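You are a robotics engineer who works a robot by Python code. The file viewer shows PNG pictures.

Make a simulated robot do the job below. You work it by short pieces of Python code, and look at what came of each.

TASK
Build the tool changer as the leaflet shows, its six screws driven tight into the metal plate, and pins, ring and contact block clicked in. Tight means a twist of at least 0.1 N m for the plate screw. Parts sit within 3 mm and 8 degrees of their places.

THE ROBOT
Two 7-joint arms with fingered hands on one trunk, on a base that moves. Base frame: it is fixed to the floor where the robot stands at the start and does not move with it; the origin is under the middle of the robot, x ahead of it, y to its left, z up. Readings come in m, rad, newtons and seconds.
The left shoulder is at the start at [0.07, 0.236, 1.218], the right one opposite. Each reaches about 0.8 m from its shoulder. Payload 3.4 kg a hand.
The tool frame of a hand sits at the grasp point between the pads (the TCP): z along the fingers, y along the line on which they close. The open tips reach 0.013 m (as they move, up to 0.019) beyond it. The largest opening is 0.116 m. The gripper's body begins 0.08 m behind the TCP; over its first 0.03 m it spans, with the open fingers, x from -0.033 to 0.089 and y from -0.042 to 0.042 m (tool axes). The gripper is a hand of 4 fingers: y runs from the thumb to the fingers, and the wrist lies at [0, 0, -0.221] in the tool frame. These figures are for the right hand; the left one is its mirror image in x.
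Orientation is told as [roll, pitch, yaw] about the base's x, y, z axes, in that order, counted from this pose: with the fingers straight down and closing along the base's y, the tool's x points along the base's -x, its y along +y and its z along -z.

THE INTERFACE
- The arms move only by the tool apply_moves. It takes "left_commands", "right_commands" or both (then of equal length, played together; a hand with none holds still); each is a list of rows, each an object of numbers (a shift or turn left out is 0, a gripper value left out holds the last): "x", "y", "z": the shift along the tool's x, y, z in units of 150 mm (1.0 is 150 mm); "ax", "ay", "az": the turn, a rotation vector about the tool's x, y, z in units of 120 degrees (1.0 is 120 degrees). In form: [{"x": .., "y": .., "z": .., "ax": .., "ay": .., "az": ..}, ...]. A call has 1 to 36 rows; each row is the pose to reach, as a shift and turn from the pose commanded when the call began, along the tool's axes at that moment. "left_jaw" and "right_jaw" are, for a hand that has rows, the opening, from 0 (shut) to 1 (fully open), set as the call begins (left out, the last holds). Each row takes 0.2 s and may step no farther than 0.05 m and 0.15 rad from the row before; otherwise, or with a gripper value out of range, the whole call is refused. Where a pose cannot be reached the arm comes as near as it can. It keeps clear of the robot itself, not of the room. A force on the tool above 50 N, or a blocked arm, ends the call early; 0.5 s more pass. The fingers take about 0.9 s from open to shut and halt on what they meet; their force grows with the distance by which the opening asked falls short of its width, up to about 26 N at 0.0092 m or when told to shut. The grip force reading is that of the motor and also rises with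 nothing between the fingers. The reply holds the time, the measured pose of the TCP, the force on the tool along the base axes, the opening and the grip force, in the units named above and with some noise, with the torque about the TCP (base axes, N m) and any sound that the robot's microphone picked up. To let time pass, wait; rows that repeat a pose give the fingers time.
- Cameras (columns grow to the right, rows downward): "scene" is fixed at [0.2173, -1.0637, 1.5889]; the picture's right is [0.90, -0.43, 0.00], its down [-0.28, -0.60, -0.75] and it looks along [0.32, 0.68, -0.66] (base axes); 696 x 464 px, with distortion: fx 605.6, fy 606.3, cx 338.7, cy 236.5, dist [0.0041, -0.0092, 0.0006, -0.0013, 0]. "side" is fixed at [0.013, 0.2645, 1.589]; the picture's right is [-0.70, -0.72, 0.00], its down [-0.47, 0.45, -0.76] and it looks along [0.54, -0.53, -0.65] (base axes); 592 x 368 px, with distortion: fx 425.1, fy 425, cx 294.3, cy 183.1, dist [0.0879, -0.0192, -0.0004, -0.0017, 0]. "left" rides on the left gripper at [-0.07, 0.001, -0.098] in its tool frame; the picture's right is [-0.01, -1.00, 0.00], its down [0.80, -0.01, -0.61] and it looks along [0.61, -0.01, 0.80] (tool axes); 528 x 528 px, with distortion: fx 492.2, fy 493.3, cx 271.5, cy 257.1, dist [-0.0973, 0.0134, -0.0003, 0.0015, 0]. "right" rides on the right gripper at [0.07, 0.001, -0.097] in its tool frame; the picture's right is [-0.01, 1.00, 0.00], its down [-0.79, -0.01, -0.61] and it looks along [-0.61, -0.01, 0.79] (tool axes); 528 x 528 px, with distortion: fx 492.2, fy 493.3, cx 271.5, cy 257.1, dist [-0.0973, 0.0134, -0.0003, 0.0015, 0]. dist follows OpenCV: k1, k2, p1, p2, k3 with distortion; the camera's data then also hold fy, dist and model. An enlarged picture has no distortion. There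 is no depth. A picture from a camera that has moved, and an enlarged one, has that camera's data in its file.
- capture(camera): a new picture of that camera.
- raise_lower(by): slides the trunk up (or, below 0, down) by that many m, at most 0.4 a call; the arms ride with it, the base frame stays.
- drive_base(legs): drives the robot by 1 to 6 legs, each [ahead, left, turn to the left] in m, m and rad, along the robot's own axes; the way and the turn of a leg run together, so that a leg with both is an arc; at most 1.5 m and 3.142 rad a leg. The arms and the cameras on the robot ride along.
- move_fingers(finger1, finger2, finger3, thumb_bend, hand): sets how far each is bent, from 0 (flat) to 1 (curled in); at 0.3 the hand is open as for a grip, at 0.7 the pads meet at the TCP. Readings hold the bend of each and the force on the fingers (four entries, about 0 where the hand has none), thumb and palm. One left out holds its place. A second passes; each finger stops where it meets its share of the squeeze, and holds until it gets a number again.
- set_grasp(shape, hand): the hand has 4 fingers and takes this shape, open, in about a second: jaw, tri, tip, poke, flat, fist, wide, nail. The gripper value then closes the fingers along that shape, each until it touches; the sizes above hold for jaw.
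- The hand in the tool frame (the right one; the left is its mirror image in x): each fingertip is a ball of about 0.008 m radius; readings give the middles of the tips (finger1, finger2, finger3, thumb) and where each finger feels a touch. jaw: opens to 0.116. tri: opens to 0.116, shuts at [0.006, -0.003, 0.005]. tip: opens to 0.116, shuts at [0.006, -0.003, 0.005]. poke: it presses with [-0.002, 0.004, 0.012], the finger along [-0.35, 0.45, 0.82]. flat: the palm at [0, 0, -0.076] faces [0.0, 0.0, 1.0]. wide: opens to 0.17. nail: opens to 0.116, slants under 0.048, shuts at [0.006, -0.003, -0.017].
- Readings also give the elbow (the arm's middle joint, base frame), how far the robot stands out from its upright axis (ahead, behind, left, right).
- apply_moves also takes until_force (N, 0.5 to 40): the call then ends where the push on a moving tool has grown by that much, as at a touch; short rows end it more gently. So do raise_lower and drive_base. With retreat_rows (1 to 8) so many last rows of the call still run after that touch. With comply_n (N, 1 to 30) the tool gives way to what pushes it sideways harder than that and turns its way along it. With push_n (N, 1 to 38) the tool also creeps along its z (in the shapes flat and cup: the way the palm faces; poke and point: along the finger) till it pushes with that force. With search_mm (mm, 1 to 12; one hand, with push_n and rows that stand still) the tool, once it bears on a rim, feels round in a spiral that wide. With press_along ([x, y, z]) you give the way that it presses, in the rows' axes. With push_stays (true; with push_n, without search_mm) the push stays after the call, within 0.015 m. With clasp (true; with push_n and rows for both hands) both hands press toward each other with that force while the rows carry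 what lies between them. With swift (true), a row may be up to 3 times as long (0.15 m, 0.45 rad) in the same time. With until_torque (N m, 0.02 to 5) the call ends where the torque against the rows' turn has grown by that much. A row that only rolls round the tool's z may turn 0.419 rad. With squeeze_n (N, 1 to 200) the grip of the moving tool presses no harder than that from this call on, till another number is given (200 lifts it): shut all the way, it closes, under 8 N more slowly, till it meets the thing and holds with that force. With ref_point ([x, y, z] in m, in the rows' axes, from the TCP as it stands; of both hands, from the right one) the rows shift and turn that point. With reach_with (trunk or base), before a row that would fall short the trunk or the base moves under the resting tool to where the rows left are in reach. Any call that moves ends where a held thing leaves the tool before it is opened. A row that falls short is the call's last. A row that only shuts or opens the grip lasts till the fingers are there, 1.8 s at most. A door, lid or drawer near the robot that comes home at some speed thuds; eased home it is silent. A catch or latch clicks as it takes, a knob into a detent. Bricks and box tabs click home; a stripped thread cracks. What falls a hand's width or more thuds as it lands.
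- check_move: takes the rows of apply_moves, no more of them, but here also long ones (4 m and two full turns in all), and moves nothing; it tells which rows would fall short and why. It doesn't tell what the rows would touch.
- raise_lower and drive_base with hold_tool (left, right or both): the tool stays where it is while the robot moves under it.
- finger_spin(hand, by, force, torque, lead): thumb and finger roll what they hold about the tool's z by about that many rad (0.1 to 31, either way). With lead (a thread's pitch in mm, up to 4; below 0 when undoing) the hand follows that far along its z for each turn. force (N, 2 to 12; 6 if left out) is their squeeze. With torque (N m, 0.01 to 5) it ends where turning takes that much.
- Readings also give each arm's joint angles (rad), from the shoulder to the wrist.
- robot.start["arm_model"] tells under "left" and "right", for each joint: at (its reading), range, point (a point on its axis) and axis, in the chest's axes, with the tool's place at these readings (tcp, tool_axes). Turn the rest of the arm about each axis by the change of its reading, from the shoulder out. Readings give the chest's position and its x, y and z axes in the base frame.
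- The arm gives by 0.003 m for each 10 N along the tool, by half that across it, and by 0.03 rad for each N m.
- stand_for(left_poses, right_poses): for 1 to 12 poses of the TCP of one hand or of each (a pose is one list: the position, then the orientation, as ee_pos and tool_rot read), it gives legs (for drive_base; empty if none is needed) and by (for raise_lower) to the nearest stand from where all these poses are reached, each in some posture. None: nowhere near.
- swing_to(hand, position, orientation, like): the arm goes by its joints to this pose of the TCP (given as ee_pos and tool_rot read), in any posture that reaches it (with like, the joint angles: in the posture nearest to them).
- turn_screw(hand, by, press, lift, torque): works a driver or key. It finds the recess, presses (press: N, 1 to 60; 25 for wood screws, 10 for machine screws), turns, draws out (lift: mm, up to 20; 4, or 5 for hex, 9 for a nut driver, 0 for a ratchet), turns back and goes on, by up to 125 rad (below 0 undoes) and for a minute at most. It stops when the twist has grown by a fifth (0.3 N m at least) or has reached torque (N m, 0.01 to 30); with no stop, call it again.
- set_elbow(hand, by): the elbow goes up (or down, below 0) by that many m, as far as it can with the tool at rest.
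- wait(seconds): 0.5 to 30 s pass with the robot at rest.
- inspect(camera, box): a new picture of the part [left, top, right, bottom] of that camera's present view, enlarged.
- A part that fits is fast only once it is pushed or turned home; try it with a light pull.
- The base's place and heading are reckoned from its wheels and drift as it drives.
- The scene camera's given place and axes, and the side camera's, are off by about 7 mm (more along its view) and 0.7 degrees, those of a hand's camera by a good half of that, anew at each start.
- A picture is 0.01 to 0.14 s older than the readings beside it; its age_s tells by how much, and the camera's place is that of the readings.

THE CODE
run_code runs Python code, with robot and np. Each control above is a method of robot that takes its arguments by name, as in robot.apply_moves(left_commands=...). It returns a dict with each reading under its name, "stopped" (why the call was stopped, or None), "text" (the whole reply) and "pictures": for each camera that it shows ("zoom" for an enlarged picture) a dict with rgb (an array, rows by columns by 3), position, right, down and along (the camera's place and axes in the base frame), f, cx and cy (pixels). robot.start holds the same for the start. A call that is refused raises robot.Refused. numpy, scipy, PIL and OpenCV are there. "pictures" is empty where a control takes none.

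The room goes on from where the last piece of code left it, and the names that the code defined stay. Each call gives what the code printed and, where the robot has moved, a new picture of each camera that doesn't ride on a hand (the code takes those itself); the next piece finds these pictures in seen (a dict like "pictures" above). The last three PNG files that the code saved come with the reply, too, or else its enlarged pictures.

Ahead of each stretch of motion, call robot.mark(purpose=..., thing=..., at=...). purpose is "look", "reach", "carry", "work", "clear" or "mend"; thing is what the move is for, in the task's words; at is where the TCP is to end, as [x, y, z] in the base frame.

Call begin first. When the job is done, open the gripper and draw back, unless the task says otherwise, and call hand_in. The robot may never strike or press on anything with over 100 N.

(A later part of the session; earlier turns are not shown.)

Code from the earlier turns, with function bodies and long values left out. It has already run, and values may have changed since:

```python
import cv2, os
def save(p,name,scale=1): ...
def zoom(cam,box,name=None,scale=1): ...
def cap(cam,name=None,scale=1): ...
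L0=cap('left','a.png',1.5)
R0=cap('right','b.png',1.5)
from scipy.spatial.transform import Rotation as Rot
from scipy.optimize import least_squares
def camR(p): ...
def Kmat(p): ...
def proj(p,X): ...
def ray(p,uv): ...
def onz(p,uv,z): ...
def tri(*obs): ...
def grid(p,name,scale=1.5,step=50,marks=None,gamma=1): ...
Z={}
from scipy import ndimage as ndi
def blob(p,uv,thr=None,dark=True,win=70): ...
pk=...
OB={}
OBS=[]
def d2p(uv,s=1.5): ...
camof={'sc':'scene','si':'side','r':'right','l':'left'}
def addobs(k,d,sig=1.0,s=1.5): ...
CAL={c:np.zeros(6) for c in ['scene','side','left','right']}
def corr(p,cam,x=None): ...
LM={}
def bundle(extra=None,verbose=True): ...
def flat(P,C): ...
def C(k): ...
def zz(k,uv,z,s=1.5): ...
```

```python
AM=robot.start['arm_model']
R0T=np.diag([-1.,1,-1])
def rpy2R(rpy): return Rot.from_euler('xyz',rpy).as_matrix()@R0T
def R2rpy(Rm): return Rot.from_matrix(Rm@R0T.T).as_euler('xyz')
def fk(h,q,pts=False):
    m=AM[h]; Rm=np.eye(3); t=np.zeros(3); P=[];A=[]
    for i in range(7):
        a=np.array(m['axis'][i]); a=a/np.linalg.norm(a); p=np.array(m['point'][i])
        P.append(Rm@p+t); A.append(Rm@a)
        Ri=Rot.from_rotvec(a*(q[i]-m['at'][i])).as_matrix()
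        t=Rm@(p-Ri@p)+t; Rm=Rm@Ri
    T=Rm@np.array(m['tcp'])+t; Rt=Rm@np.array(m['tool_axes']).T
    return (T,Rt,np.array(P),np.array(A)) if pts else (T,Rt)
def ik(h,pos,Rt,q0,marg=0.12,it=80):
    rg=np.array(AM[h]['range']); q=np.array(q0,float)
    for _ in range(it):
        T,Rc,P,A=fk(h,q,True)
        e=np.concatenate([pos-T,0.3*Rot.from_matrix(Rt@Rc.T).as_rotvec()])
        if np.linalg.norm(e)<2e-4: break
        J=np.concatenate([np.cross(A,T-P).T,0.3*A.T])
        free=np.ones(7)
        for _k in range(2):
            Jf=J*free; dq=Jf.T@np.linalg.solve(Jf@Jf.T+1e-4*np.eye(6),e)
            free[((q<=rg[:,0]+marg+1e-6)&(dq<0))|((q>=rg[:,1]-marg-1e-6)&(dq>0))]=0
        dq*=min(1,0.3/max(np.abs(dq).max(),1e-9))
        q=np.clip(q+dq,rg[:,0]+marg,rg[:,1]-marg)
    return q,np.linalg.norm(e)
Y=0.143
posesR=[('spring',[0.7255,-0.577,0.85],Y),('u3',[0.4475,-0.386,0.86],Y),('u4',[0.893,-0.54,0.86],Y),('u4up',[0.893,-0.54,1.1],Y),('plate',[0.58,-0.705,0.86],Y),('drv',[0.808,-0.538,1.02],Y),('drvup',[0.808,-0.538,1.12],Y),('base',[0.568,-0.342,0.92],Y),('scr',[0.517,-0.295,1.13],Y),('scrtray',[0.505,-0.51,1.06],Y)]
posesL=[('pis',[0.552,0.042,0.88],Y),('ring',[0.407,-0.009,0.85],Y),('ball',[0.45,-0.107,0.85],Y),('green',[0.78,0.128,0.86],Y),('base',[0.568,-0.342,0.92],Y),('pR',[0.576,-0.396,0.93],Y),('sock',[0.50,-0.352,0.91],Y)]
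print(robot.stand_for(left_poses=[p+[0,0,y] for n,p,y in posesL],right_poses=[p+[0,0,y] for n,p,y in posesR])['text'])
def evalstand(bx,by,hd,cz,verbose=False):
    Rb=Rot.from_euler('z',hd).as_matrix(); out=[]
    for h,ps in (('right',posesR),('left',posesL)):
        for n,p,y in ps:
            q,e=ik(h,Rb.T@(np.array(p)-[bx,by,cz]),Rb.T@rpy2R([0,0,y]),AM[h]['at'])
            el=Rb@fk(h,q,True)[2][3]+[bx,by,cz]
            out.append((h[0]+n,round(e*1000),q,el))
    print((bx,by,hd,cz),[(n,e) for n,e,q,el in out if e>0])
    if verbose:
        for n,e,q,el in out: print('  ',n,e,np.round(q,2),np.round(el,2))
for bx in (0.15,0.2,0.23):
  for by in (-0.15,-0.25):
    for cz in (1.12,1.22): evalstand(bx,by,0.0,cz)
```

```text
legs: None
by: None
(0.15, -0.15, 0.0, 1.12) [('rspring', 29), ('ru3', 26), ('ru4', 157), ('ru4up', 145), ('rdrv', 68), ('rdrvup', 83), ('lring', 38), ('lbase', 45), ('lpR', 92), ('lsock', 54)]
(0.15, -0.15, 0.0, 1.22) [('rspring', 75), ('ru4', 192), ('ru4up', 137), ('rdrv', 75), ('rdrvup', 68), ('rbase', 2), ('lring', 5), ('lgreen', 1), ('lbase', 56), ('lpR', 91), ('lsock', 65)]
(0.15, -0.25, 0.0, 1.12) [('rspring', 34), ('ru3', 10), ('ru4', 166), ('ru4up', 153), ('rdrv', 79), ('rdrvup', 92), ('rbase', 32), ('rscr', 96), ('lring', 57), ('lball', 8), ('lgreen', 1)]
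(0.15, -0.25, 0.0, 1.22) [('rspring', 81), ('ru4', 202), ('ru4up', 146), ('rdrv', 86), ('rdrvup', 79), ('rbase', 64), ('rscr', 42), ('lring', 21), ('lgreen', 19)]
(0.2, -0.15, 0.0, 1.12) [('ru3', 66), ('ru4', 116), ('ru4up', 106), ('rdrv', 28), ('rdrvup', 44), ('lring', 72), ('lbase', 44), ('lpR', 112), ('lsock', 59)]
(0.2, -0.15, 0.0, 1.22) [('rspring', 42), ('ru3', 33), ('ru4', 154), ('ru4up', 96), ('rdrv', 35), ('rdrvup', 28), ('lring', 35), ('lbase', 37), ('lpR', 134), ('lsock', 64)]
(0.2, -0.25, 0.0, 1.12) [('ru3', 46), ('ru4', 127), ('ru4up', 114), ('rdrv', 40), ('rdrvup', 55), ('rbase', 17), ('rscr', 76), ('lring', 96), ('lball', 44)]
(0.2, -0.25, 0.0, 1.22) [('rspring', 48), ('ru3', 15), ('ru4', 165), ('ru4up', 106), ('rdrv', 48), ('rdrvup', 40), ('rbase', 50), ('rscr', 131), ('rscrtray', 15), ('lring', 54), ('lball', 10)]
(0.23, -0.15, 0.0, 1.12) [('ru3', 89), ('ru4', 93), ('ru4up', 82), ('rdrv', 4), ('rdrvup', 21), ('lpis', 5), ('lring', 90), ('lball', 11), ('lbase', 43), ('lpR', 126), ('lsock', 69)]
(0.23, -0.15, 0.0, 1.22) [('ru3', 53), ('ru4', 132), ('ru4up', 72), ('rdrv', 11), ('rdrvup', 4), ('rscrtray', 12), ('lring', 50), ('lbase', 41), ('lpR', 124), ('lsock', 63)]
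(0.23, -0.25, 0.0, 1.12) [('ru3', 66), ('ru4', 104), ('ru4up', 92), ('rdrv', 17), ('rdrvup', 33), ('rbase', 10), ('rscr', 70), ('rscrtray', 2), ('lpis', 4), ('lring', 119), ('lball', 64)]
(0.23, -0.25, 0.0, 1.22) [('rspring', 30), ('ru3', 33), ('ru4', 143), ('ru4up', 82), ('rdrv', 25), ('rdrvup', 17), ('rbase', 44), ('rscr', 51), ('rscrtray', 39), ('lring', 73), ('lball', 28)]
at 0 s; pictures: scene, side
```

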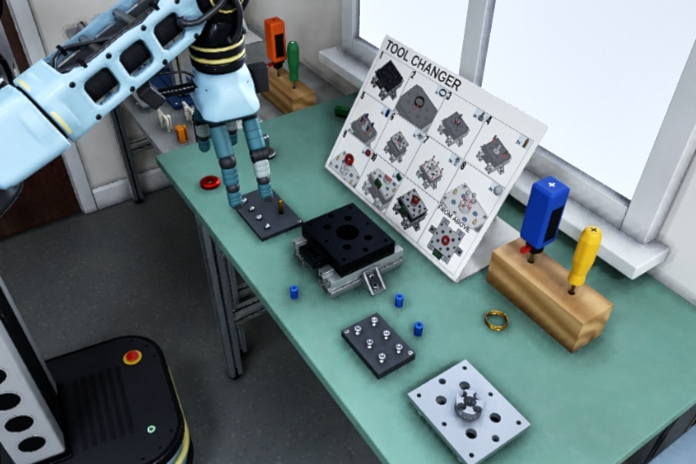

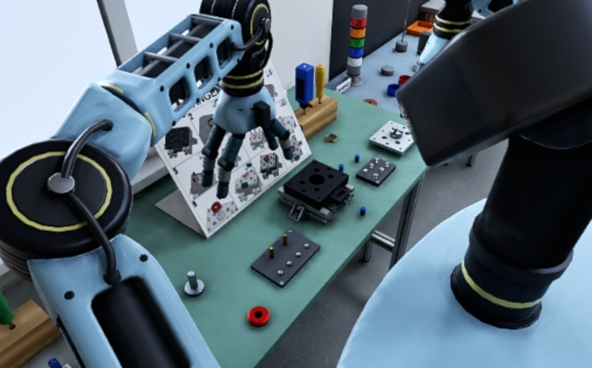

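```python
def rod(a,t):
    K=np.array([[0,-a[2],a[1]],[a[2],0,-a[0]],[-a[1],a[0],0]]); return np.eye(3)+np.sin(t)*K+(1-np.cos(t))*K@K
AMn={h:dict(a=np.array([np.array(a)/np.linalg.norm(a) for a in AM[h]['axis']]),p=np.array(AM[h]['point']),at=np.array(AM[h]['at']),tcp=np.array(AM[h]['tcp']),Rt=Rot.from_matrix(np.array(AM[h]['tool_axes']).T).as_matrix(),rg=np.array(AM[h]['range'])) for h in ('left','right')}
def fk(h,q,pts=False):
    m=AMn[h]; Rm=np.eye(3); t=np.zeros(3); P=np.zeros((7,3));A=np.zeros((7,3))
    for i in range(7):
        a=m['a'][i];p=m['p'][i]; P[i]=Rm@p+t; A[i]=Rm@a
        Ri=rod(a,q[i]-m['at'][i]); t=Rm@(p-Ri@p)+t; Rm=Rm@Ri
    T=Rm@m['tcp']+t; Rt=Rm@m['Rt']
    return (T,Rt,P,A) if pts else (T,Rt)
# table of arm postures: (q1..q4) -> wrist position, forearm direction
rng=np.random.default_rng(0)
def batch(h,N=1500000):
    m=AMn[h]; rg=m['rg']; Q=rng.uniform(rg[:4,0]+0.1,rg[:4,1]-0.1,(N,4))
    W=np.tile(m['p'][5],(N,1)); E=np.tile(m['p'][3],(N,1)); F=np.tile(m['a'][4],(N,1))
    for i in (3,2,1,0):
        Rr=Rot.from_rotvec(np.outer(Q[:,i]-m['at'][i],m['a'][i])); p=m['p'][i]
        W=Rr.apply(W-p)+p; F=Rr.apply(F)
        if i<3: E=Rr.apply(E-p)+p
    F=F*np.sign((F*(W-E)).sum(1))[:,None]
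    ok=(W[:,0]>0.05)&(np.arccos(-F[:,2])<1.9)
    return Q[ok],W[ok],E[ok],F[ok]
from scipy.spatial import cKDTree
TB={h:batch(h) for h in ('left','right')}; KD={h:cKDTree(TB[h][1]) for h in TB}
import matplotlib
```

```text
Traceback (most recent call last):
  File "code17", line 26, in <module>
    import matplotlib
ModuleNotFoundError: No module named 'matplotlib'
at 0 s; pictures: none, as the robot has not moved
```

```python
def reach(h,p,st,cz):
    bx,by,hd=st; Rb=Rot.from_euler('z',hd).as_matrix()
    w=Rb.T@(np.array(p)+[0,0,0.221]-[bx,by,cz])
    ix=KD[h].query_ball_point(w,0.015)
    if not ix: return None
    Q,W,E,F=[a[ix] for a in TB[h]]
    sg=1 if h=='left' else -1
    ok=(E[:,1]*sg>0.17)|(E[:,0]>0.25)
    if not ok.any(): return None
    return int(ok.sum()),round(float(np.arccos(-F[ok,2]).min()),2),round(float(E[ok,2].min()+cz),2)
def table(st,czs=(1.12,1.2,1.28,1.36,1.42)):
    print('stand',st)
    for h,ps in (('right',posesR),('left',posesL)):
        print('  ',h,' '.join(n+':'+''.join('#' if reach(h,p,st,cz) else '.' for cz in czs) for n,p,y in ps))
for st in [(0.1,-0.2,0.14),(0.15,-0.25,0.14),(0.15,-0.3,0.3),(0.2,-0.3,0.14),(0.2,-0.3,0.3),(0.2,-0.32,0.45),(0.17,-0.38,0.5),(0.17,-0.35,0.7),(0.2,-0.25,0.4),(0.2,-0.2,0.3),(0.2,-0.3,-0.3),(0.2,-0.25,-0.1)]: table(st)
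```

```text
stand (0.1, -0.2, 0.14)
   right spring:###.. u3:##### u4:..... u4up:..... plate:##### drv:..... drvup:..... base:##### scr:##### scrtray:#####
   left pis:##### ring:##### ball:##### green:..... base:..... pR:..... sock:.....
stand (0.15, -0.25, 0.14)
   right spring:####. u3:..### u4:..... u4up:..... plate:##### drv:##### drvup:.#### base:##### scr:##### scrtray:#####
   left pis:##### ring:.#### ball:##### green:..... base:###.. pR:..... sock:####.
stand (0.15, -0.3, 0.3)
   right spring:##### u3:..### u4:..... u4up:..... plate:##### drv:##### drvup:##### base:##### scr:##### scrtray:#...#
   left pis:##### ring:##### ball:##### green:..... base:##... pR:..... sock:####.
stand (0.2, -0.3, 0.14)
   right spring:##### u3:..### u4:..... u4up:..... plate:##### drv:##### drvup:##### base:##### scr:##### scrtray:#...#
   left pis:##### ring:..### ball:.#### green:##... base:##### pR:####. sock:#####
stand (0.2, -0.3, 0.3)
   right spring:##### u3:..### u4:##... u4up:.#### plate:##### drv:##### drvup:##### base:##### scr:##### scrtray:.....
   left pis:##### ring:.#### ball:##### green:..... base:##### pR:..... sock:#####
stand (0.2, -0.32, 0.45)
   right spring:##### u3:...## u4:###.. u4up:##### plate:##### drv:##### drvup:##### base:##### scr:##### scrtray:.....
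   left pis:##### ring:##### ball:##### green:..... base:.#... pR:..... sock:####.
stand (0.17, -0.38, 0.5)
   right spring:##### u3:..### u4:###.. u4up:##### plate:##### drv:##### drvup:##### base:##### scr:##### scrtray:.....
   left pis:##### ring:##### ball:##### green:..... base:###.. pR:..... sock:#####
stand (0.17, -0.35, 0.7)
   right spring:##### u3:...## u4:####. u4up:##### plate:##### drv:##### drvup:##### base:.#### scr:###.. scrtray:.....
   left pis:####. ring:##### ball:##### green:..... base:..... pR:..... sock:.....
stand (0.2, -0.25, 0.4)
   right spring:##### u3:...## u4:###.. u4up:##### plate:##### drv:##### drvup:##### base:..### scr:##... scrtray:.....
   left pis:##### ring:.#### ball:##### green:..... base:..... pR:..... sock:.....
stand (0.2, -0.2, 0.3)
   right spring:##### u3:...## u4:##... u4up:.#### plate:##### drv:##### drvup:##### base:.#### scr:##... scrtray:#....
   left pis:##### ring:.#### ball:##### green:#.... base:..... pR:..... sock:.....
stand (0.2, -0.3, -0.3)
   right spring:###.. u3:##### u4:..... u4up:..... plate:##### drv:..... drvup:..... base:##### scr:##### scrtray:#####
   left pis:##### ring:...## ball:...## green:####. base:##### pR:##### sock:#####
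stand (0.2, -0.25, -0.1)
   right spring:####. u3:.#### u4:..... u4up:..... plate:##### drv:####. drvup:.#### base:##### scr:##### scrtray:#####
   left pis:##### ring:...## ball:..### green:####. base:##### pR:##### sock:#####
at 0 s; pictures: none, as the robot has not moved
```

```python
ST={'r':robot.start}; LOG=[]
def note(r,tag=''):
    if 'right_ee_pos' in r: ST['r']=r; LOG.append((tag,{k:v for k,v in r.items() if k not in('pictures','arm_model')}))
    return r
def show(h,r=None):
    r=r or ST['r']
    print(h,'t',r['t'],'stop',r['stopped'],'pos',np.array(r[h+'_ee_pos']),'rot',np.array(r[h+'_tool_rot']),'F',r[h+'_force'],'T',r[h+'_wrist_torque'],'w',r[h+'_gripper_width'],'gf',r[h+'_finger_force'],'ff',r[h+'_finger forces'])
    extra=[l for l in r['text'].split('\n') if not l.startswith(('left_','right_','t:','trunk travel','robot x','stands out','chest '))]
    if extra: print('   ',' | '.join(extra))
robot.mark(purpose='reach',thing='spring',at=[0.575,-0.73,1.17])
r=note(robot.drive_base(legs=[[0.181,-0.315,0.06]]),'drive1'); print(r['text'])
Z['r_1']=cap('right','a.png',1.5); Z['l_1']=cap('left','b.png',1.5)
print(Z['r_1']['position'],Z['l_1']['position'])
```

```text
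t: 2.8
left_ee_pos: [0.6255, -0.3219, 1.185]
left_tool_rot: [0.005, 0.003, 0.059]
left_force: [0.0, -0.2, -0.2]
left_wrist_torque: [0.02, -0.01, 0.0]
left_gripper_width: 0.1159
left_finger_force: 0.0
left_shape: jaw
left_bend: [0.3, 0.3, 0.3, 0.3]
left_finger forces: [0.0, 0.0, 0.0, 0.0, 0.1, 0.1]
left_fingertips: [[-0.0186, 0.0666, 0.0049], [0.0193, 0.0663, 0.005], [0.0191, -0.0656, 0.0042], [-0.0195, -0.0667, 0.0044]]
left_joint angles: [2.098, 0.079, -1.634, 1.286, -1.059, 1.698, -0.346]
left_elbow: [0.4793, -0.055, 1.356]
right_ee_pos: [0.5695, -0.722, 1.1679]
right_tool_rot: [0.004, 0.002, 0.058]
right_force: [-0.3, -0.2, -0.1]
right_wrist_torque: [0.0, -0.02, 0.01]
right_gripper_width: 0.1161
right_finger_force: 0.1
right_shape: jaw
right_bend: [0.3, 0.3, 0.3, 0.3]
right_finger forces: [0.0, 0.0, 0.0, 0.0, 0.0, 0.1]
right_fingertips: [[0.0192, 0.0656, 0.0045], [-0.0195, 0.0663, 0.0052], [-0.0196, -0.0663, 0.0053], [0.0194, -0.0666, 0.0048]]
right_joint angles: [0.347, 1.749, 0.087, 1.862, 1.876, -1.934, -1.246]
right_elbow: [0.2964, -0.7995, 1.2772]
trunk travel left (down, up): [-0.725, 0.215]
robot x, y, heading: [0.1861, -0.3008, 0.058]
stands out: [0.533, 0.263, 0.294, 0.573]
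chest position: [0.1904, -0.3043, 1.2185]
chest axes: [[0.9982, 0.0598, -0.0028], [-0.0598, 0.9982, 0.0028], [0.003, -0.0027, 1.0]]
[ 0.5007 -0.7253  1.2663] [ 0.6948 -0.3166  1.2818]
at 3 s; pictures: scene, side, a.png, b.png
```

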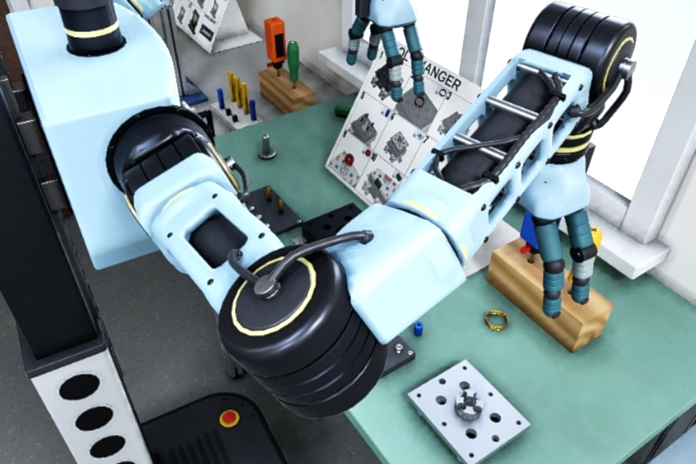

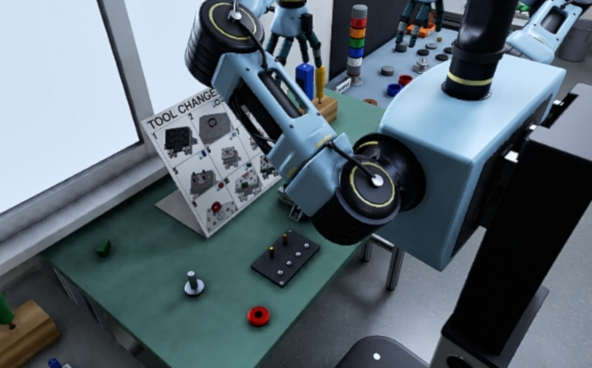

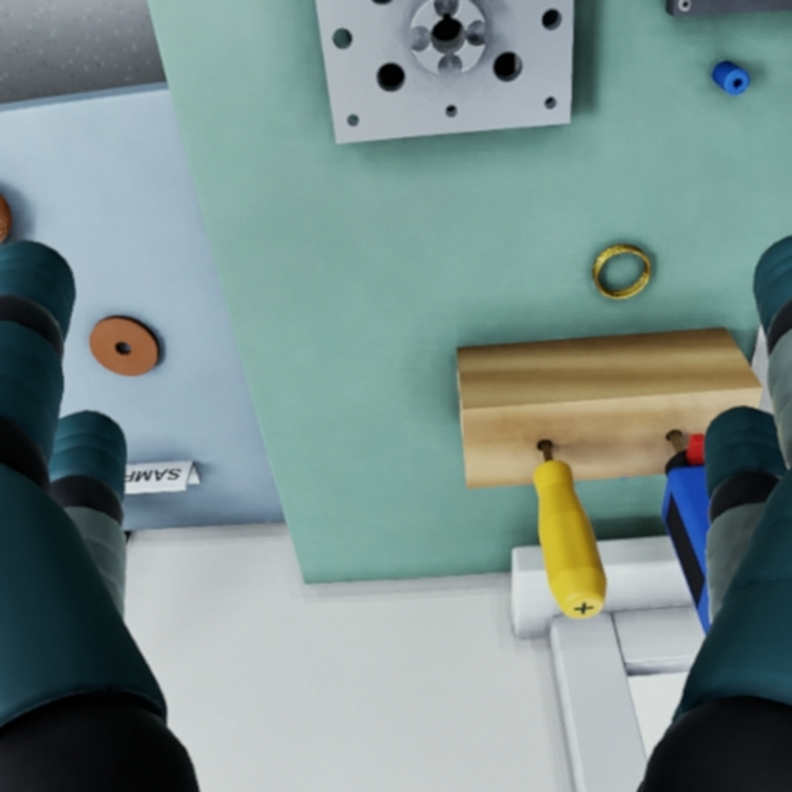

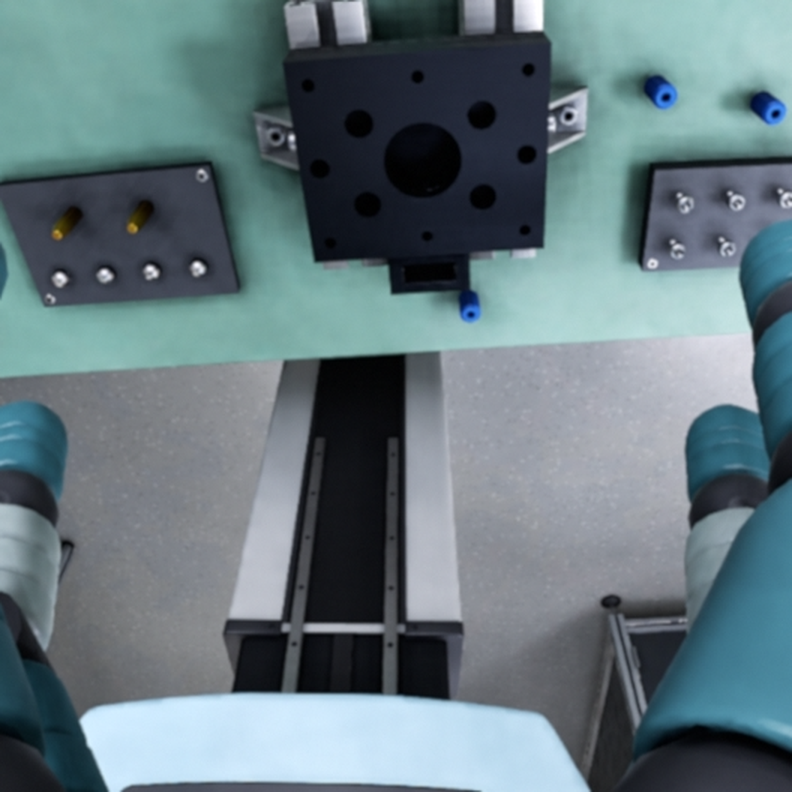

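```python
STAND={0:np.zeros(3),1:np.zeros(3)}; CUR={'stand':1}
PIV=np.array([0.57,-0.34,0])
for k in Z: Z[k]['stand']=1 if k in('r_1','l_1') else 0; Z[k]['cam']=camof[k.split('_')[0]]
def Rz(a): return np.array([[np.cos(a),-np.sin(a),0],[np.sin(a),np.cos(a),0],[0,0,1]])
def o2w(X,s=None):
    s=STAND[CUR['stand']] if s is None else s
    return (np.array(X)-PIV)@Rz(s[2]).T+PIV+[s[0],s[1],0]
def w2o(X,s=None):
    s=STAND[CUR['stand']] if s is None else s
    return (np.array(X)-PIV-[s[0],s[1],0])@Rz(s[2])+PIV
PN={}
def pid(p): return (p['cam'],)+tuple(np.round(p['position'],5))
def world(p,cal=None,st=None,pn=None):
    cam=p['cam']; q=corr(p,cam,cal)
    if cam in('left','right'):
        pn=PN.get(pid(p)) if pn is None else pn
        if pn is not None: q=corr(q,cam,pn)
        st=STAND[p['stand']] if st is None else st
        q['position']=o2w(q['position'],st); M=Rz(st[2])
        for a in('right','down','along'): q[a]=M@q[a]
    return q
def C(k): return world(Z[k] if isinstance(k,str) else k)
def zoom(cam,box,name=None,scale=1):
    p=robot.inspect(camera=cam,box=[float(b) for b in box])['pictures']['zoom']; p['cam']=cam; p['stand']=CUR['stand']
    if name: save(p,name,scale)
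    return p
def cap(cam,name=None,scale=1):
    p=robot.capture(camera=cam)['pictures'][cam]; p['cam']=cam; p['stand']=CUR['stand']
    if name: save(p,name,scale)
    return p
SZ={'scene':(696,464),'side':(592,368),'left':(528,528),'right':(528,528)}
def zoomat(cam,X,half,name=None,scale=1.5,full=None):
    full=full or cap(cam); q=C(full); X=np.array(X,float)
    uv=proj(q,X)[0]; d=(X-q['position'])@q['along']; h=half*q['f']/d
    W,H=SZ[cam]; hw=h*W/H
    b=[max(0,uv[0]-hw),max(0,uv[1]-h),min(W,uv[0]+hw),min(H,uv[1]+h)]
    return zoom(cam,b,name,scale)
RAD={n:{'s':.003,'b':.007,'p':.005}[n[0]] for n in pk['sc_base'] if n!='c'}
def circ(X,r,n=48):
    t=np.linspace(0,2*np.pi,n,endpoint=False); return np.array(X)+r*np.c_[np.cos(t),np.sin(t),0*t]
def samp(g,uv): return ndi.map_coordinates(g,[uv[:,1],uv[:,0]],order=1,mode='nearest')
def findholes(p,names,rad=None,srch=40,dark=True,minq=0.55):
    """coarse common shift, then per-hole edge fit; returns name->pixel of the centre"""
    rad=rad or RAD; q=C(p); g=cv2.GaussianBlur(np.sqrt(p['rgb'].astype(np.float32).mean(2)+2),(0,0),0.9); H,W=g.shape
    if not dark: g=-g
    rings={}
    for n in names:
        a=proj(q,circ(LM[n],rad[n])); c=proj(q,LM[n])[0]
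        if a[:,0].min()>3 and a[:,0].max()<W-4 and a[:,1].min()>3 and a[:,1].max()<H-4: rings[n]=(c,a)
    if not rings: return {}
    def nrm(c,a):
        t=np.roll(a,-1,0)-np.roll(a,1,0); n=np.c_[t[:,1],-t[:,0]]; n/=np.linalg.norm(n,axis=1)[:,None]
        return n*np.sign(((a-c)*n).sum(1))[:,None]
    A=np.concatenate([a[::2] for c,a in rings.values()]); N=np.concatenate([nrm(c,a)[::2] for c,a in rings.values()])
    best=(-1e9,None)
    for dx in range(-srch,srch+1,2):
        for dy in range(-srch,srch+1,2):
            s=np.clip(samp(g,A+[dx,dy]+3*N)-samp(g,A+[dx,dy]-3*N),-1.5,1.5).mean()
            if s>best[0]: best=(s,np.array([dx,dy],float))
    out={}
    for n,(c,a) in rings.items():
        sh=best[1].copy(); nn=nrm(c,a); ts=np.arange(-6,6.01,0.25)
        for it in range(3):
            pr=np.array([samp(g,a+sh+t*nn) for t in ts]).T; dg=np.gradient(pr,axis=1)*4
            j=dg.argmax(1); st=dg.max(1); off=ts[j]; ok=(st>0.15)&(j>0)&(j<len(ts)-1)
            if ok.sum()<12: break
            f=least_squares(lambda x:(nn[ok]@x[:2]+x[2]-off[ok]),[0,0,0],loss='cauchy',f_scale=0.5); sh=sh+f.x[:2]
        else:
            ql=(np.abs(f.fun)<0.8).sum()/len(a)
            if ql>minq: out[n]=c+sh
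    return out
_n=[0]
def addpic(p,d,sig=0.4):
    _n[0]+=1; k='k%d'%_n[0]; Z[k]=p
    for n,uv in d.items(): OBS.append((p['cam'],k,n,np.array(uv,float),sig))
    return k
BH=list(RAD)
for n in LM:
    if n[0]=='m': RAD[n]={'s':.003,'b':.0072,'p':.0047}[n[1]]
MH=[n for n in RAD if n[0]=='m']
p=zoomat('left',[0.568,-0.342,0.905],0.075); d=findholes(p,BH); grid(p,'a.png',marks=d.values(),gamma=0.6); print(len(d),[np.round(d[n]-proj(C(p),LM[n])[0],1) for n in d][:3]); k1=addpic(p,d)
p=zoom('right',[205,0,385,180]); d=findholes(p,MH); grid(p,'b.png',marks=d.values()); print(len(d),[np.round(d[n]-proj(C(p),LM[n])[0],1) for n in d][:3]); k2=addpic(p,d)
Z['l_1b']=zoom('left',[0,80,170,250]); grid(Z['l_1b'],'c.png')
```

```text
12 [array([-15. ,  28.4]), array([-14.5,  24.7]), array([-15.5,  26.7])]
5 [array([ 28.3, -27. ]), array([ 25.2, -28.8]), array([ 29.1, -25.4])]
at 3 s; pictures: a.png, b.png, c.png
```

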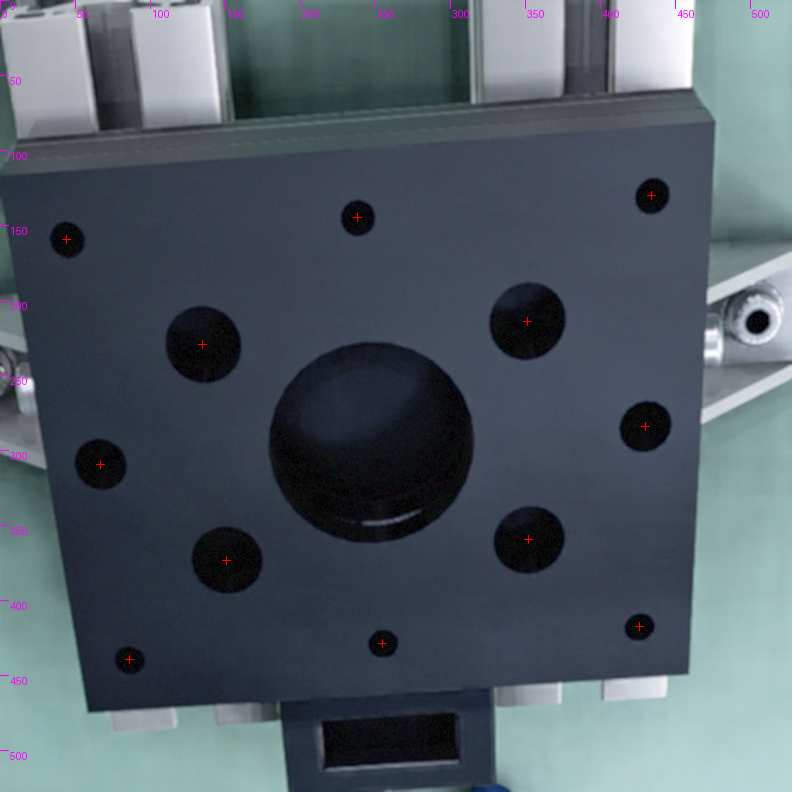

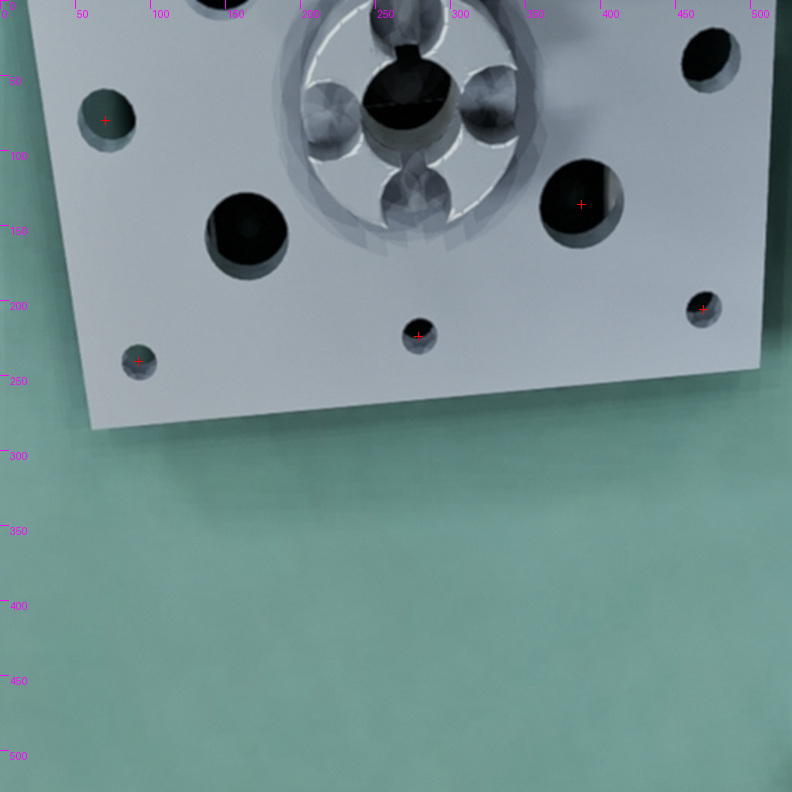

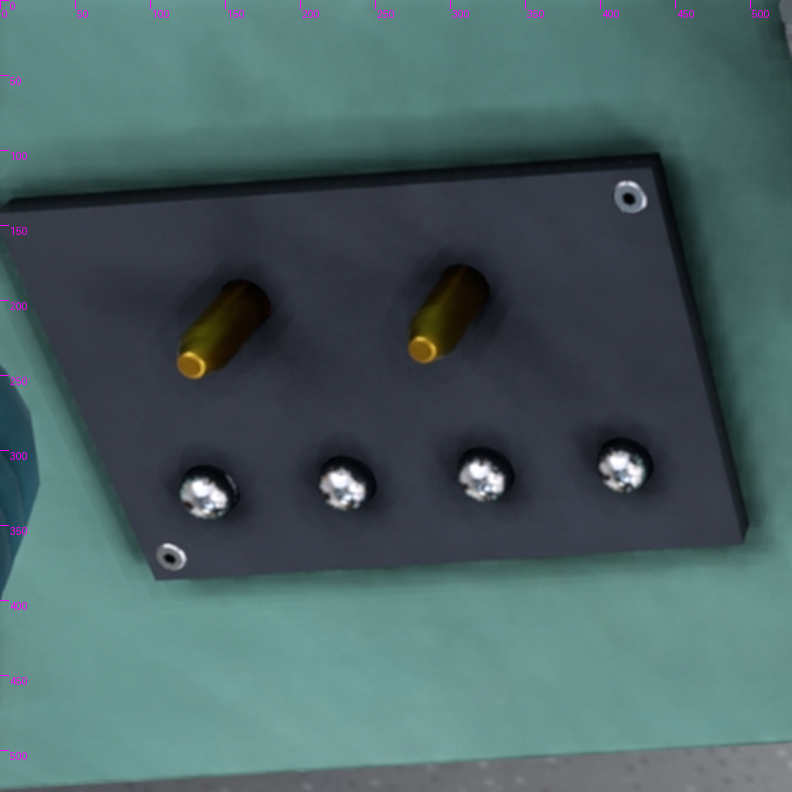

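```python
addobs('l_1b',dict(pin1=(191,365),pin2=(422,349),ball1=(209,492),ball2=(347,483),ball3=(486,474),ball4=(625,465),qBR=(629,198),qFL=(170,557),qcFL=(156,579),qcFR=(743,544)))
Z['l_1c']=zoom('left',[400,20,528,200]); grid(Z['l_1c'],'a.png')
Z['r_1b']=zoom('right',[295,140,515,360]); grid(Z['r_1b'],'b.png')
Z['si_gr']=zoom('side',[85,232,125,262]); grid(Z['si_gr'],'c.png')
```

```text
at 3 s; pictures: a.png, b.png, c.png
```

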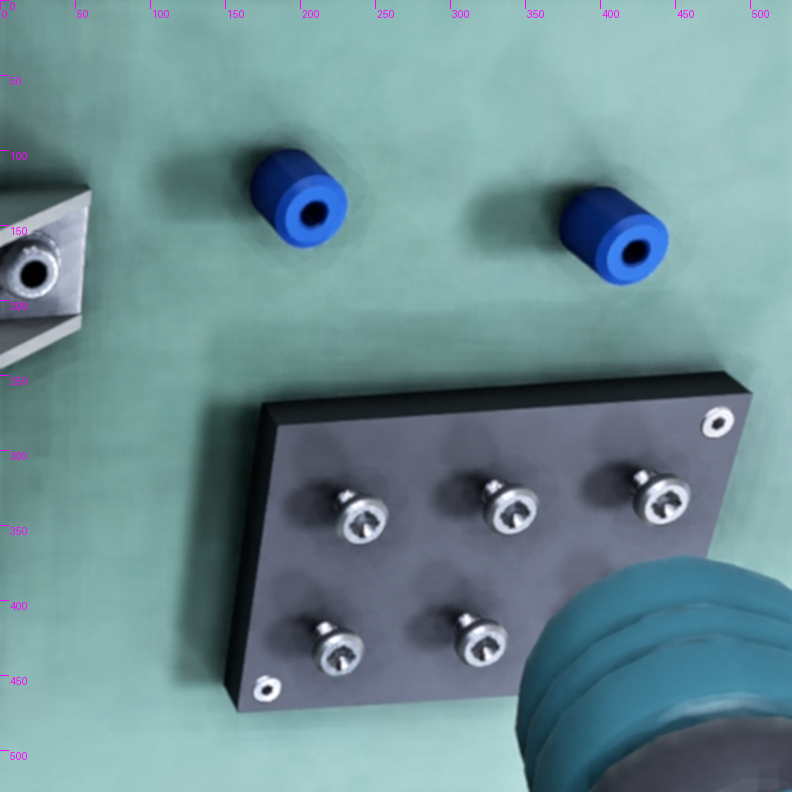

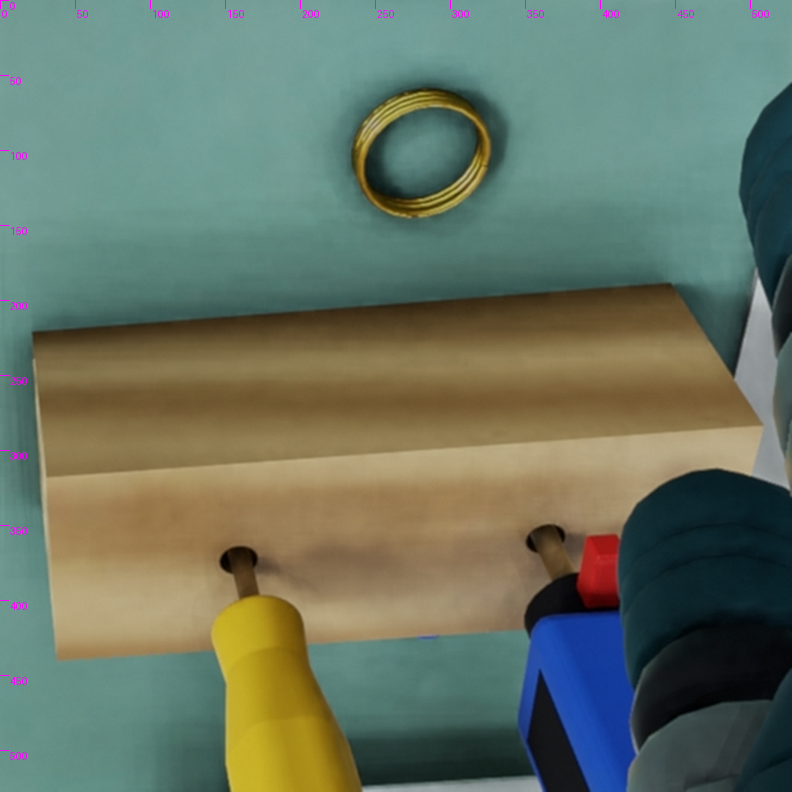

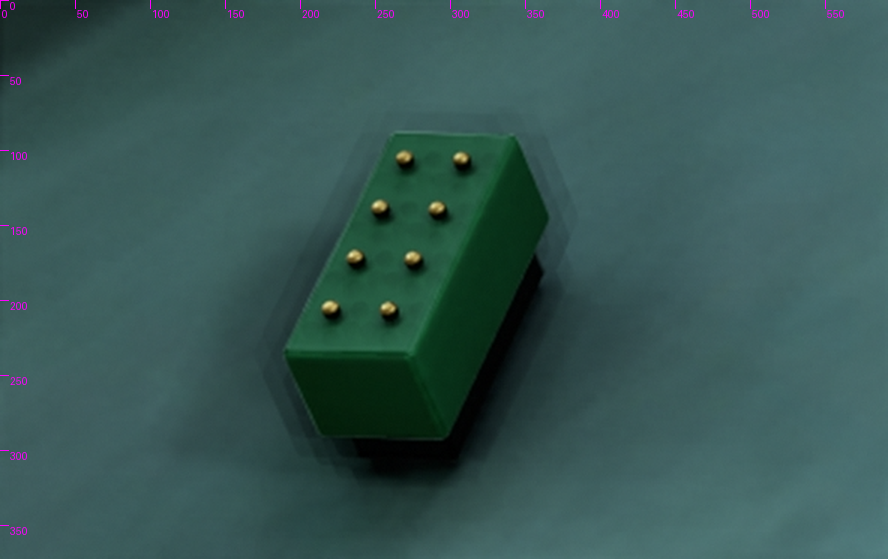

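```python
addobs('l_1c',dict(u1=(314,213),u2=(636,251),tFL=(267,689),tBR=(717,423),tcBL=(278,424),tcBR=(752,393),tcFL=(239,712),hBL=(365,523),hBM=(514,513),hBR=(666,502),hFL=(341,657),hFM=(484,647)))
addobs('r_1b',dict(spring=(421,153),wFRb=(33,332),wFRt=(47,477),wBRt=(57,659),wFLb=(670,283),wFLt=(763,426),yHole=(239,560),eHole=(545,539)))
addobs('r_1',dict(yTop=(583,608)),sig=0.7)
addobs('si_gr',dict(g1=(330,309),g2=(388,310),g3=(404,158),g4=(461,160)),sig=1.5)
addobs('sc_green',dict(g1=(498,287),g2=(483,304),g3=(625,310),g4=(611,329)),sig=1.5)
from scipy.sparse import lil_matrix
def fastproj(q,X):
    Rm=np.array([q['right'],q['down'],q['along']]); c=(X-q['position'])@Rm.T; x=c[:,0]/c[:,2]; y=c[:,1]/c[:,2]
    if 'dist' in q:
        k1,k2,p1,p2,k3=q['dist']; r2=x*x+y*y; s=1+k1*r2+k2*r2*r2
        x,y=x*s+2*p1*x*y+p2*(r2+2*x*x),y*s+p1*(r2+2*y*y)+2*p2*x*y
    return np.c_[q['f']*x+q['cx'],q.get('fy',q['f'])*y+q['cy']]
EXTRA=[]   # functions (P,CALdict,STANDdict)->residuals
def bundle(verbose=True,sp=0.0004,sr=0.0015):
    cams=list(CAL); names=sorted({o[2] for o in OBS})
    names=[n for n in names if len({pid(Z[o[1]]) for o in OBS if o[2]==n})>=2]
    X0=[LM[n] if n in LM else tri(*[(C(o[1]),o[3]) for o in OBS if o[2]==n])[0] for n in names]
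    ix={n:i for i,n in enumerate(names)}; groups={}
    for o in OBS:
        if o[2] in ix: groups.setdefault(o[1],[]).append(o)
    pids=sorted({pid(Z[k]) for k in groups if Z[k]['cam'] in('left','right')}); sts=[s for s in STAND if s>0]
    o1=24;o2=o1+3*len(sts);o3=o2+6*len(pids)
    x=np.concatenate([CAL[c] for c in cams]+[STAND[s] for s in sts]+[PN.get(p,np.zeros(6)) for p in pids]+[np.ravel(X0)])
    pri=np.zeros(len(x))
    for i,c in enumerate(cams): pri[6*i:6*i+6]=1/((1 if c in('scene','side') else 0.55)*np.array([.004,.004,.007,.007,.007,.007]))
    pri[o1:o2]=1/0.05; pri[o2:o3]=np.tile([1/sp]*3+[1/sr]*3,len(pids))
    def ext(x):
        P={n:x[o3+3*i:o3+3*i+3] for i,n in enumerate(names)}; Cd={c:x[6*i:6*i+6] for i,c in enumerate(cams)}
        return np.concatenate([flat(P,Cd)]+[f(P,Cd) for f in EXTRA])
    for it in range(6):
        H=np.diag(pri**2); b=-pri**2*x; D=[]
        for k,os_ in groups.items():
            p=Z[k]; ci=cams.index(p['cam']); idx=list(range(6*ci,6*ci+6)); hand=p['cam'] in('left','right')
            if hand:
                j=pids.index(pid(p)); idx+=list(range(o2+6*j,o2+6*j+6))
                if p['stand']>0: j=sts.index(p['stand']); idx+=list(range(o1+3*j,o1+3*j+3))
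            li=np.array([ix[o[2]] for o in os_]); X=x[o3:].reshape(-1,3)[li]; uv=np.array([o[3] for o in os_]); sg=np.array([o[4] for o in os_])
            def mk(v): return world(p,v[:6],v[12:15] if len(v)>12 else np.zeros(3),v[6:12] if hand else None)
            v=x[idx]; q=mk(v); u0=fastproj(q,X); e=(u0-uv)/sg[:,None]; D+=[(k,o[2],ee) for o,ee in zip(os_,e)]
            w=1/(1+(e**2).sum(1)/6)**0.5/sg
            Jc=np.stack([(fastproj(mk(v+1e-6*np.eye(len(v))[a]),X)-u0)/1e-6 for a in range(len(v))],-1)
            Jx=np.stack([(fastproj(q,X+1e-6*np.eye(3)[a])-u0)/1e-6 for a in range(3)],-1)
            for m in range(len(os_)):
                J=np.c_[Jc[m],Jx[m]]*w[m]; ii=idx+list(range(o3+3*li[m],o3+3*li[m]+3))
                H[np.ix_(ii,ii)]+=J.T@J; b[ii]-=J.T@((u0[m]-uv[m])*w[m])
        e0=ext(x); cols=list(range(24))+list(range(o3,len(x))); J=np.zeros((len(e0),len(x)))
        for a in cols:
            y=x.copy(); y[a]+=1e-6; J[:,a]=(ext(y)-e0)/1e-6
        H+=J.T@J; b-=J.T@e0; x=x+np.linalg.solve(H,b)
    sd=np.sqrt(np.diag(np.linalg.inv(H)))
    for i,c in enumerate(cams): CAL[c]=x[6*i:6*i+6]
    for i,s in enumerate(sts): STAND[s]=x[o1+3*i:o1+3*i+3]
    for i,p in enumerate(pids): PN[p]=x[o2+6*i:o2+6*i+6]
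    LM.update({n:x[o3+3*i:o3+3*i+3] for i,n in enumerate(names)})
    LM['c']=np.mean([LM[n] for n in BH],0)
    if verbose:
        for i,c in enumerate(cams): print(c,CAL[c]*1000,'sd',np.round(sd[6*i:6*i+6]*1000,1))
        print('stand',{s:STAND[s] for s in sts},'centre(odom)',w2o(LM['c']))
        print('pose noise rms',np.sqrt((x[o2:o3].reshape(-1,6)**2).mean(0))*1000)
        print('bad',[(k,n,np.round(e,1)) for k,n,e in D if np.abs(e).max()>3])
bundle()
for n in ['spring','pisTop','pin1','pin2','u1','u2','u3','g1','g2','g3','g4','eTop','eHole','tbFL']: print(n,w2o(LM[n]))
print('u4 rim',tri((C('r_1b'),d2p((429,637))),(C('sc_tool'),d2p((577,354)))))
```

```text
scene [-2.3879 -5.5095 -2.4507 -8.2881  5.5709  4.9039] sd [2.5 2.3 4.2 1.5 1.9 1.8]
side [-3.397  -1.4485 -4.7291 -4.4467  3.1626 -1.2521] sd [2.2 2.1 3.7 1.4 2.  1.8]
left [ 2.9446 -4.0657 -1.4549  2.763  -5.7875  0.4212] sd [1.8 1.8 1.9 2.1 2.1 2.2]
right [ 0.934  -3.1134 -7.4875  1.7929 -1.2732  2.2009] sd [1.6 1.6 1.9 1.9 2.  2. ]
stand {1: array([ 0.0073, -0.0048,  0.0011])} centre(odom) [ 0.5592 -0.3371  0.9072]
pose noise rms [0.1901 0.0737 0.034  0.4385 1.1047 0.5357]
bad []
spring [ 0.7166 -0.5715  0.8436]
pisTop [0.544  0.0465 0.8919]
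pin1 [ 0.4896 -0.1204  0.879 ]
pin2 [ 0.4964 -0.1679  0.8786]
u1 [ 0.5908 -0.4724  0.8617]
u2 [ 0.5882 -0.5389  0.8616]
u3 [ 0.4395 -0.3805  0.8617]
g1 [0.765  0.1425 0.8645]
g2 [0.7598 0.1376 0.8647]
g3 [0.7816 0.1252 0.8647]
g4 [0.7766 0.1204 0.8646]
eTop [ 0.7981 -0.533   1.0655]
eHole [ 0.8002 -0.5326  0.909 ]
tbFL [ 0.4754 -0.4912  0.8394]
u4 rim (array([ 0.8965, -0.5365,  0.8578]), [0.31, 0.31])
at 3 s; pictures: none, as the robot has not moved
```

```python
robot.mark(purpose='reach',thing='spring',at=[0.7166,-0.5715,0.85])
r=note(robot.set_grasp(shape='nail',hand='right'),'nail'); show('right'); print(r['right_fingertips'],r['right_bend'])
robot.mark(purpose='reach',thing='piston',at=[0.544,0.0465,0.885])
r=note(robot.set_grasp(shape='tip',hand='left'),'tip'); show('left'); print(r['left_fingertips'],r['left_bend']); show('right')
a=cap('right','a.png',1.5); b=cap('left','b.png',1.5); print(a['position'],b['position'],a['along'],b['along'])
zoom('scene',[500,160,630,330],'c.png',1.5)
```

```text
right t 3.7 stop None pos [ 0.5694 -0.7205  1.1686] rot [0.001 0.003 0.063] F [0.2, -0.4, -0.4] T [0.01, -0.03, 0.03] w 0.1161 gf 0.1 ff [0.0, 0.0, 0.0, 0.0, 0.1, 0.0]
[[0.0192, 0.0656, 0.0045], [-0.0195, 0.0663, 0.0052], [-0.0196, -0.0663, 0.0053], [0.0194, -0.0666, 0.0048]] [0.3, 0.3, 0.3, 0.3]
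left t 4.6 stop None pos [ 0.6236 -0.3199  1.1847] rot [0.003 0.003 0.062] F [0.2, 0.1, 0.2] T [0.01, 0.02, 0.0] w 0.1159 gf 0.1 ff [0.0, 0.0, 0.0, 0.1, 0.0, 0.0]
[[-0.0186, 0.0666, 0.0049], [0.0193, 0.0663, 0.005], [0.0191, -0.0656, 0.0042], [-0.0195, -0.0667, 0.0044]] [0.3, 0.3, 0.3, 0.3]
right t 4.6 stop None pos [ 0.5695 -0.7208  1.1684] rot [0.001 0.003 0.063] F [-0.8, 0.0, -0.2] T [0.02, 0.02, 0.01] w 0.1161 gf 0.0 ff [0.1, 0.1, 0.0, 0.0, 0.0, 0.0]
[ 0.4999 -0.7263  1.2652] [ 0.6935 -0.3148  1.2809] [ 0.6046  0.0332 -0.7958] [-0.6068 -0.0422 -0.7937]
at 5 s; pictures: scene, side, a.png, b.png, c.png
```

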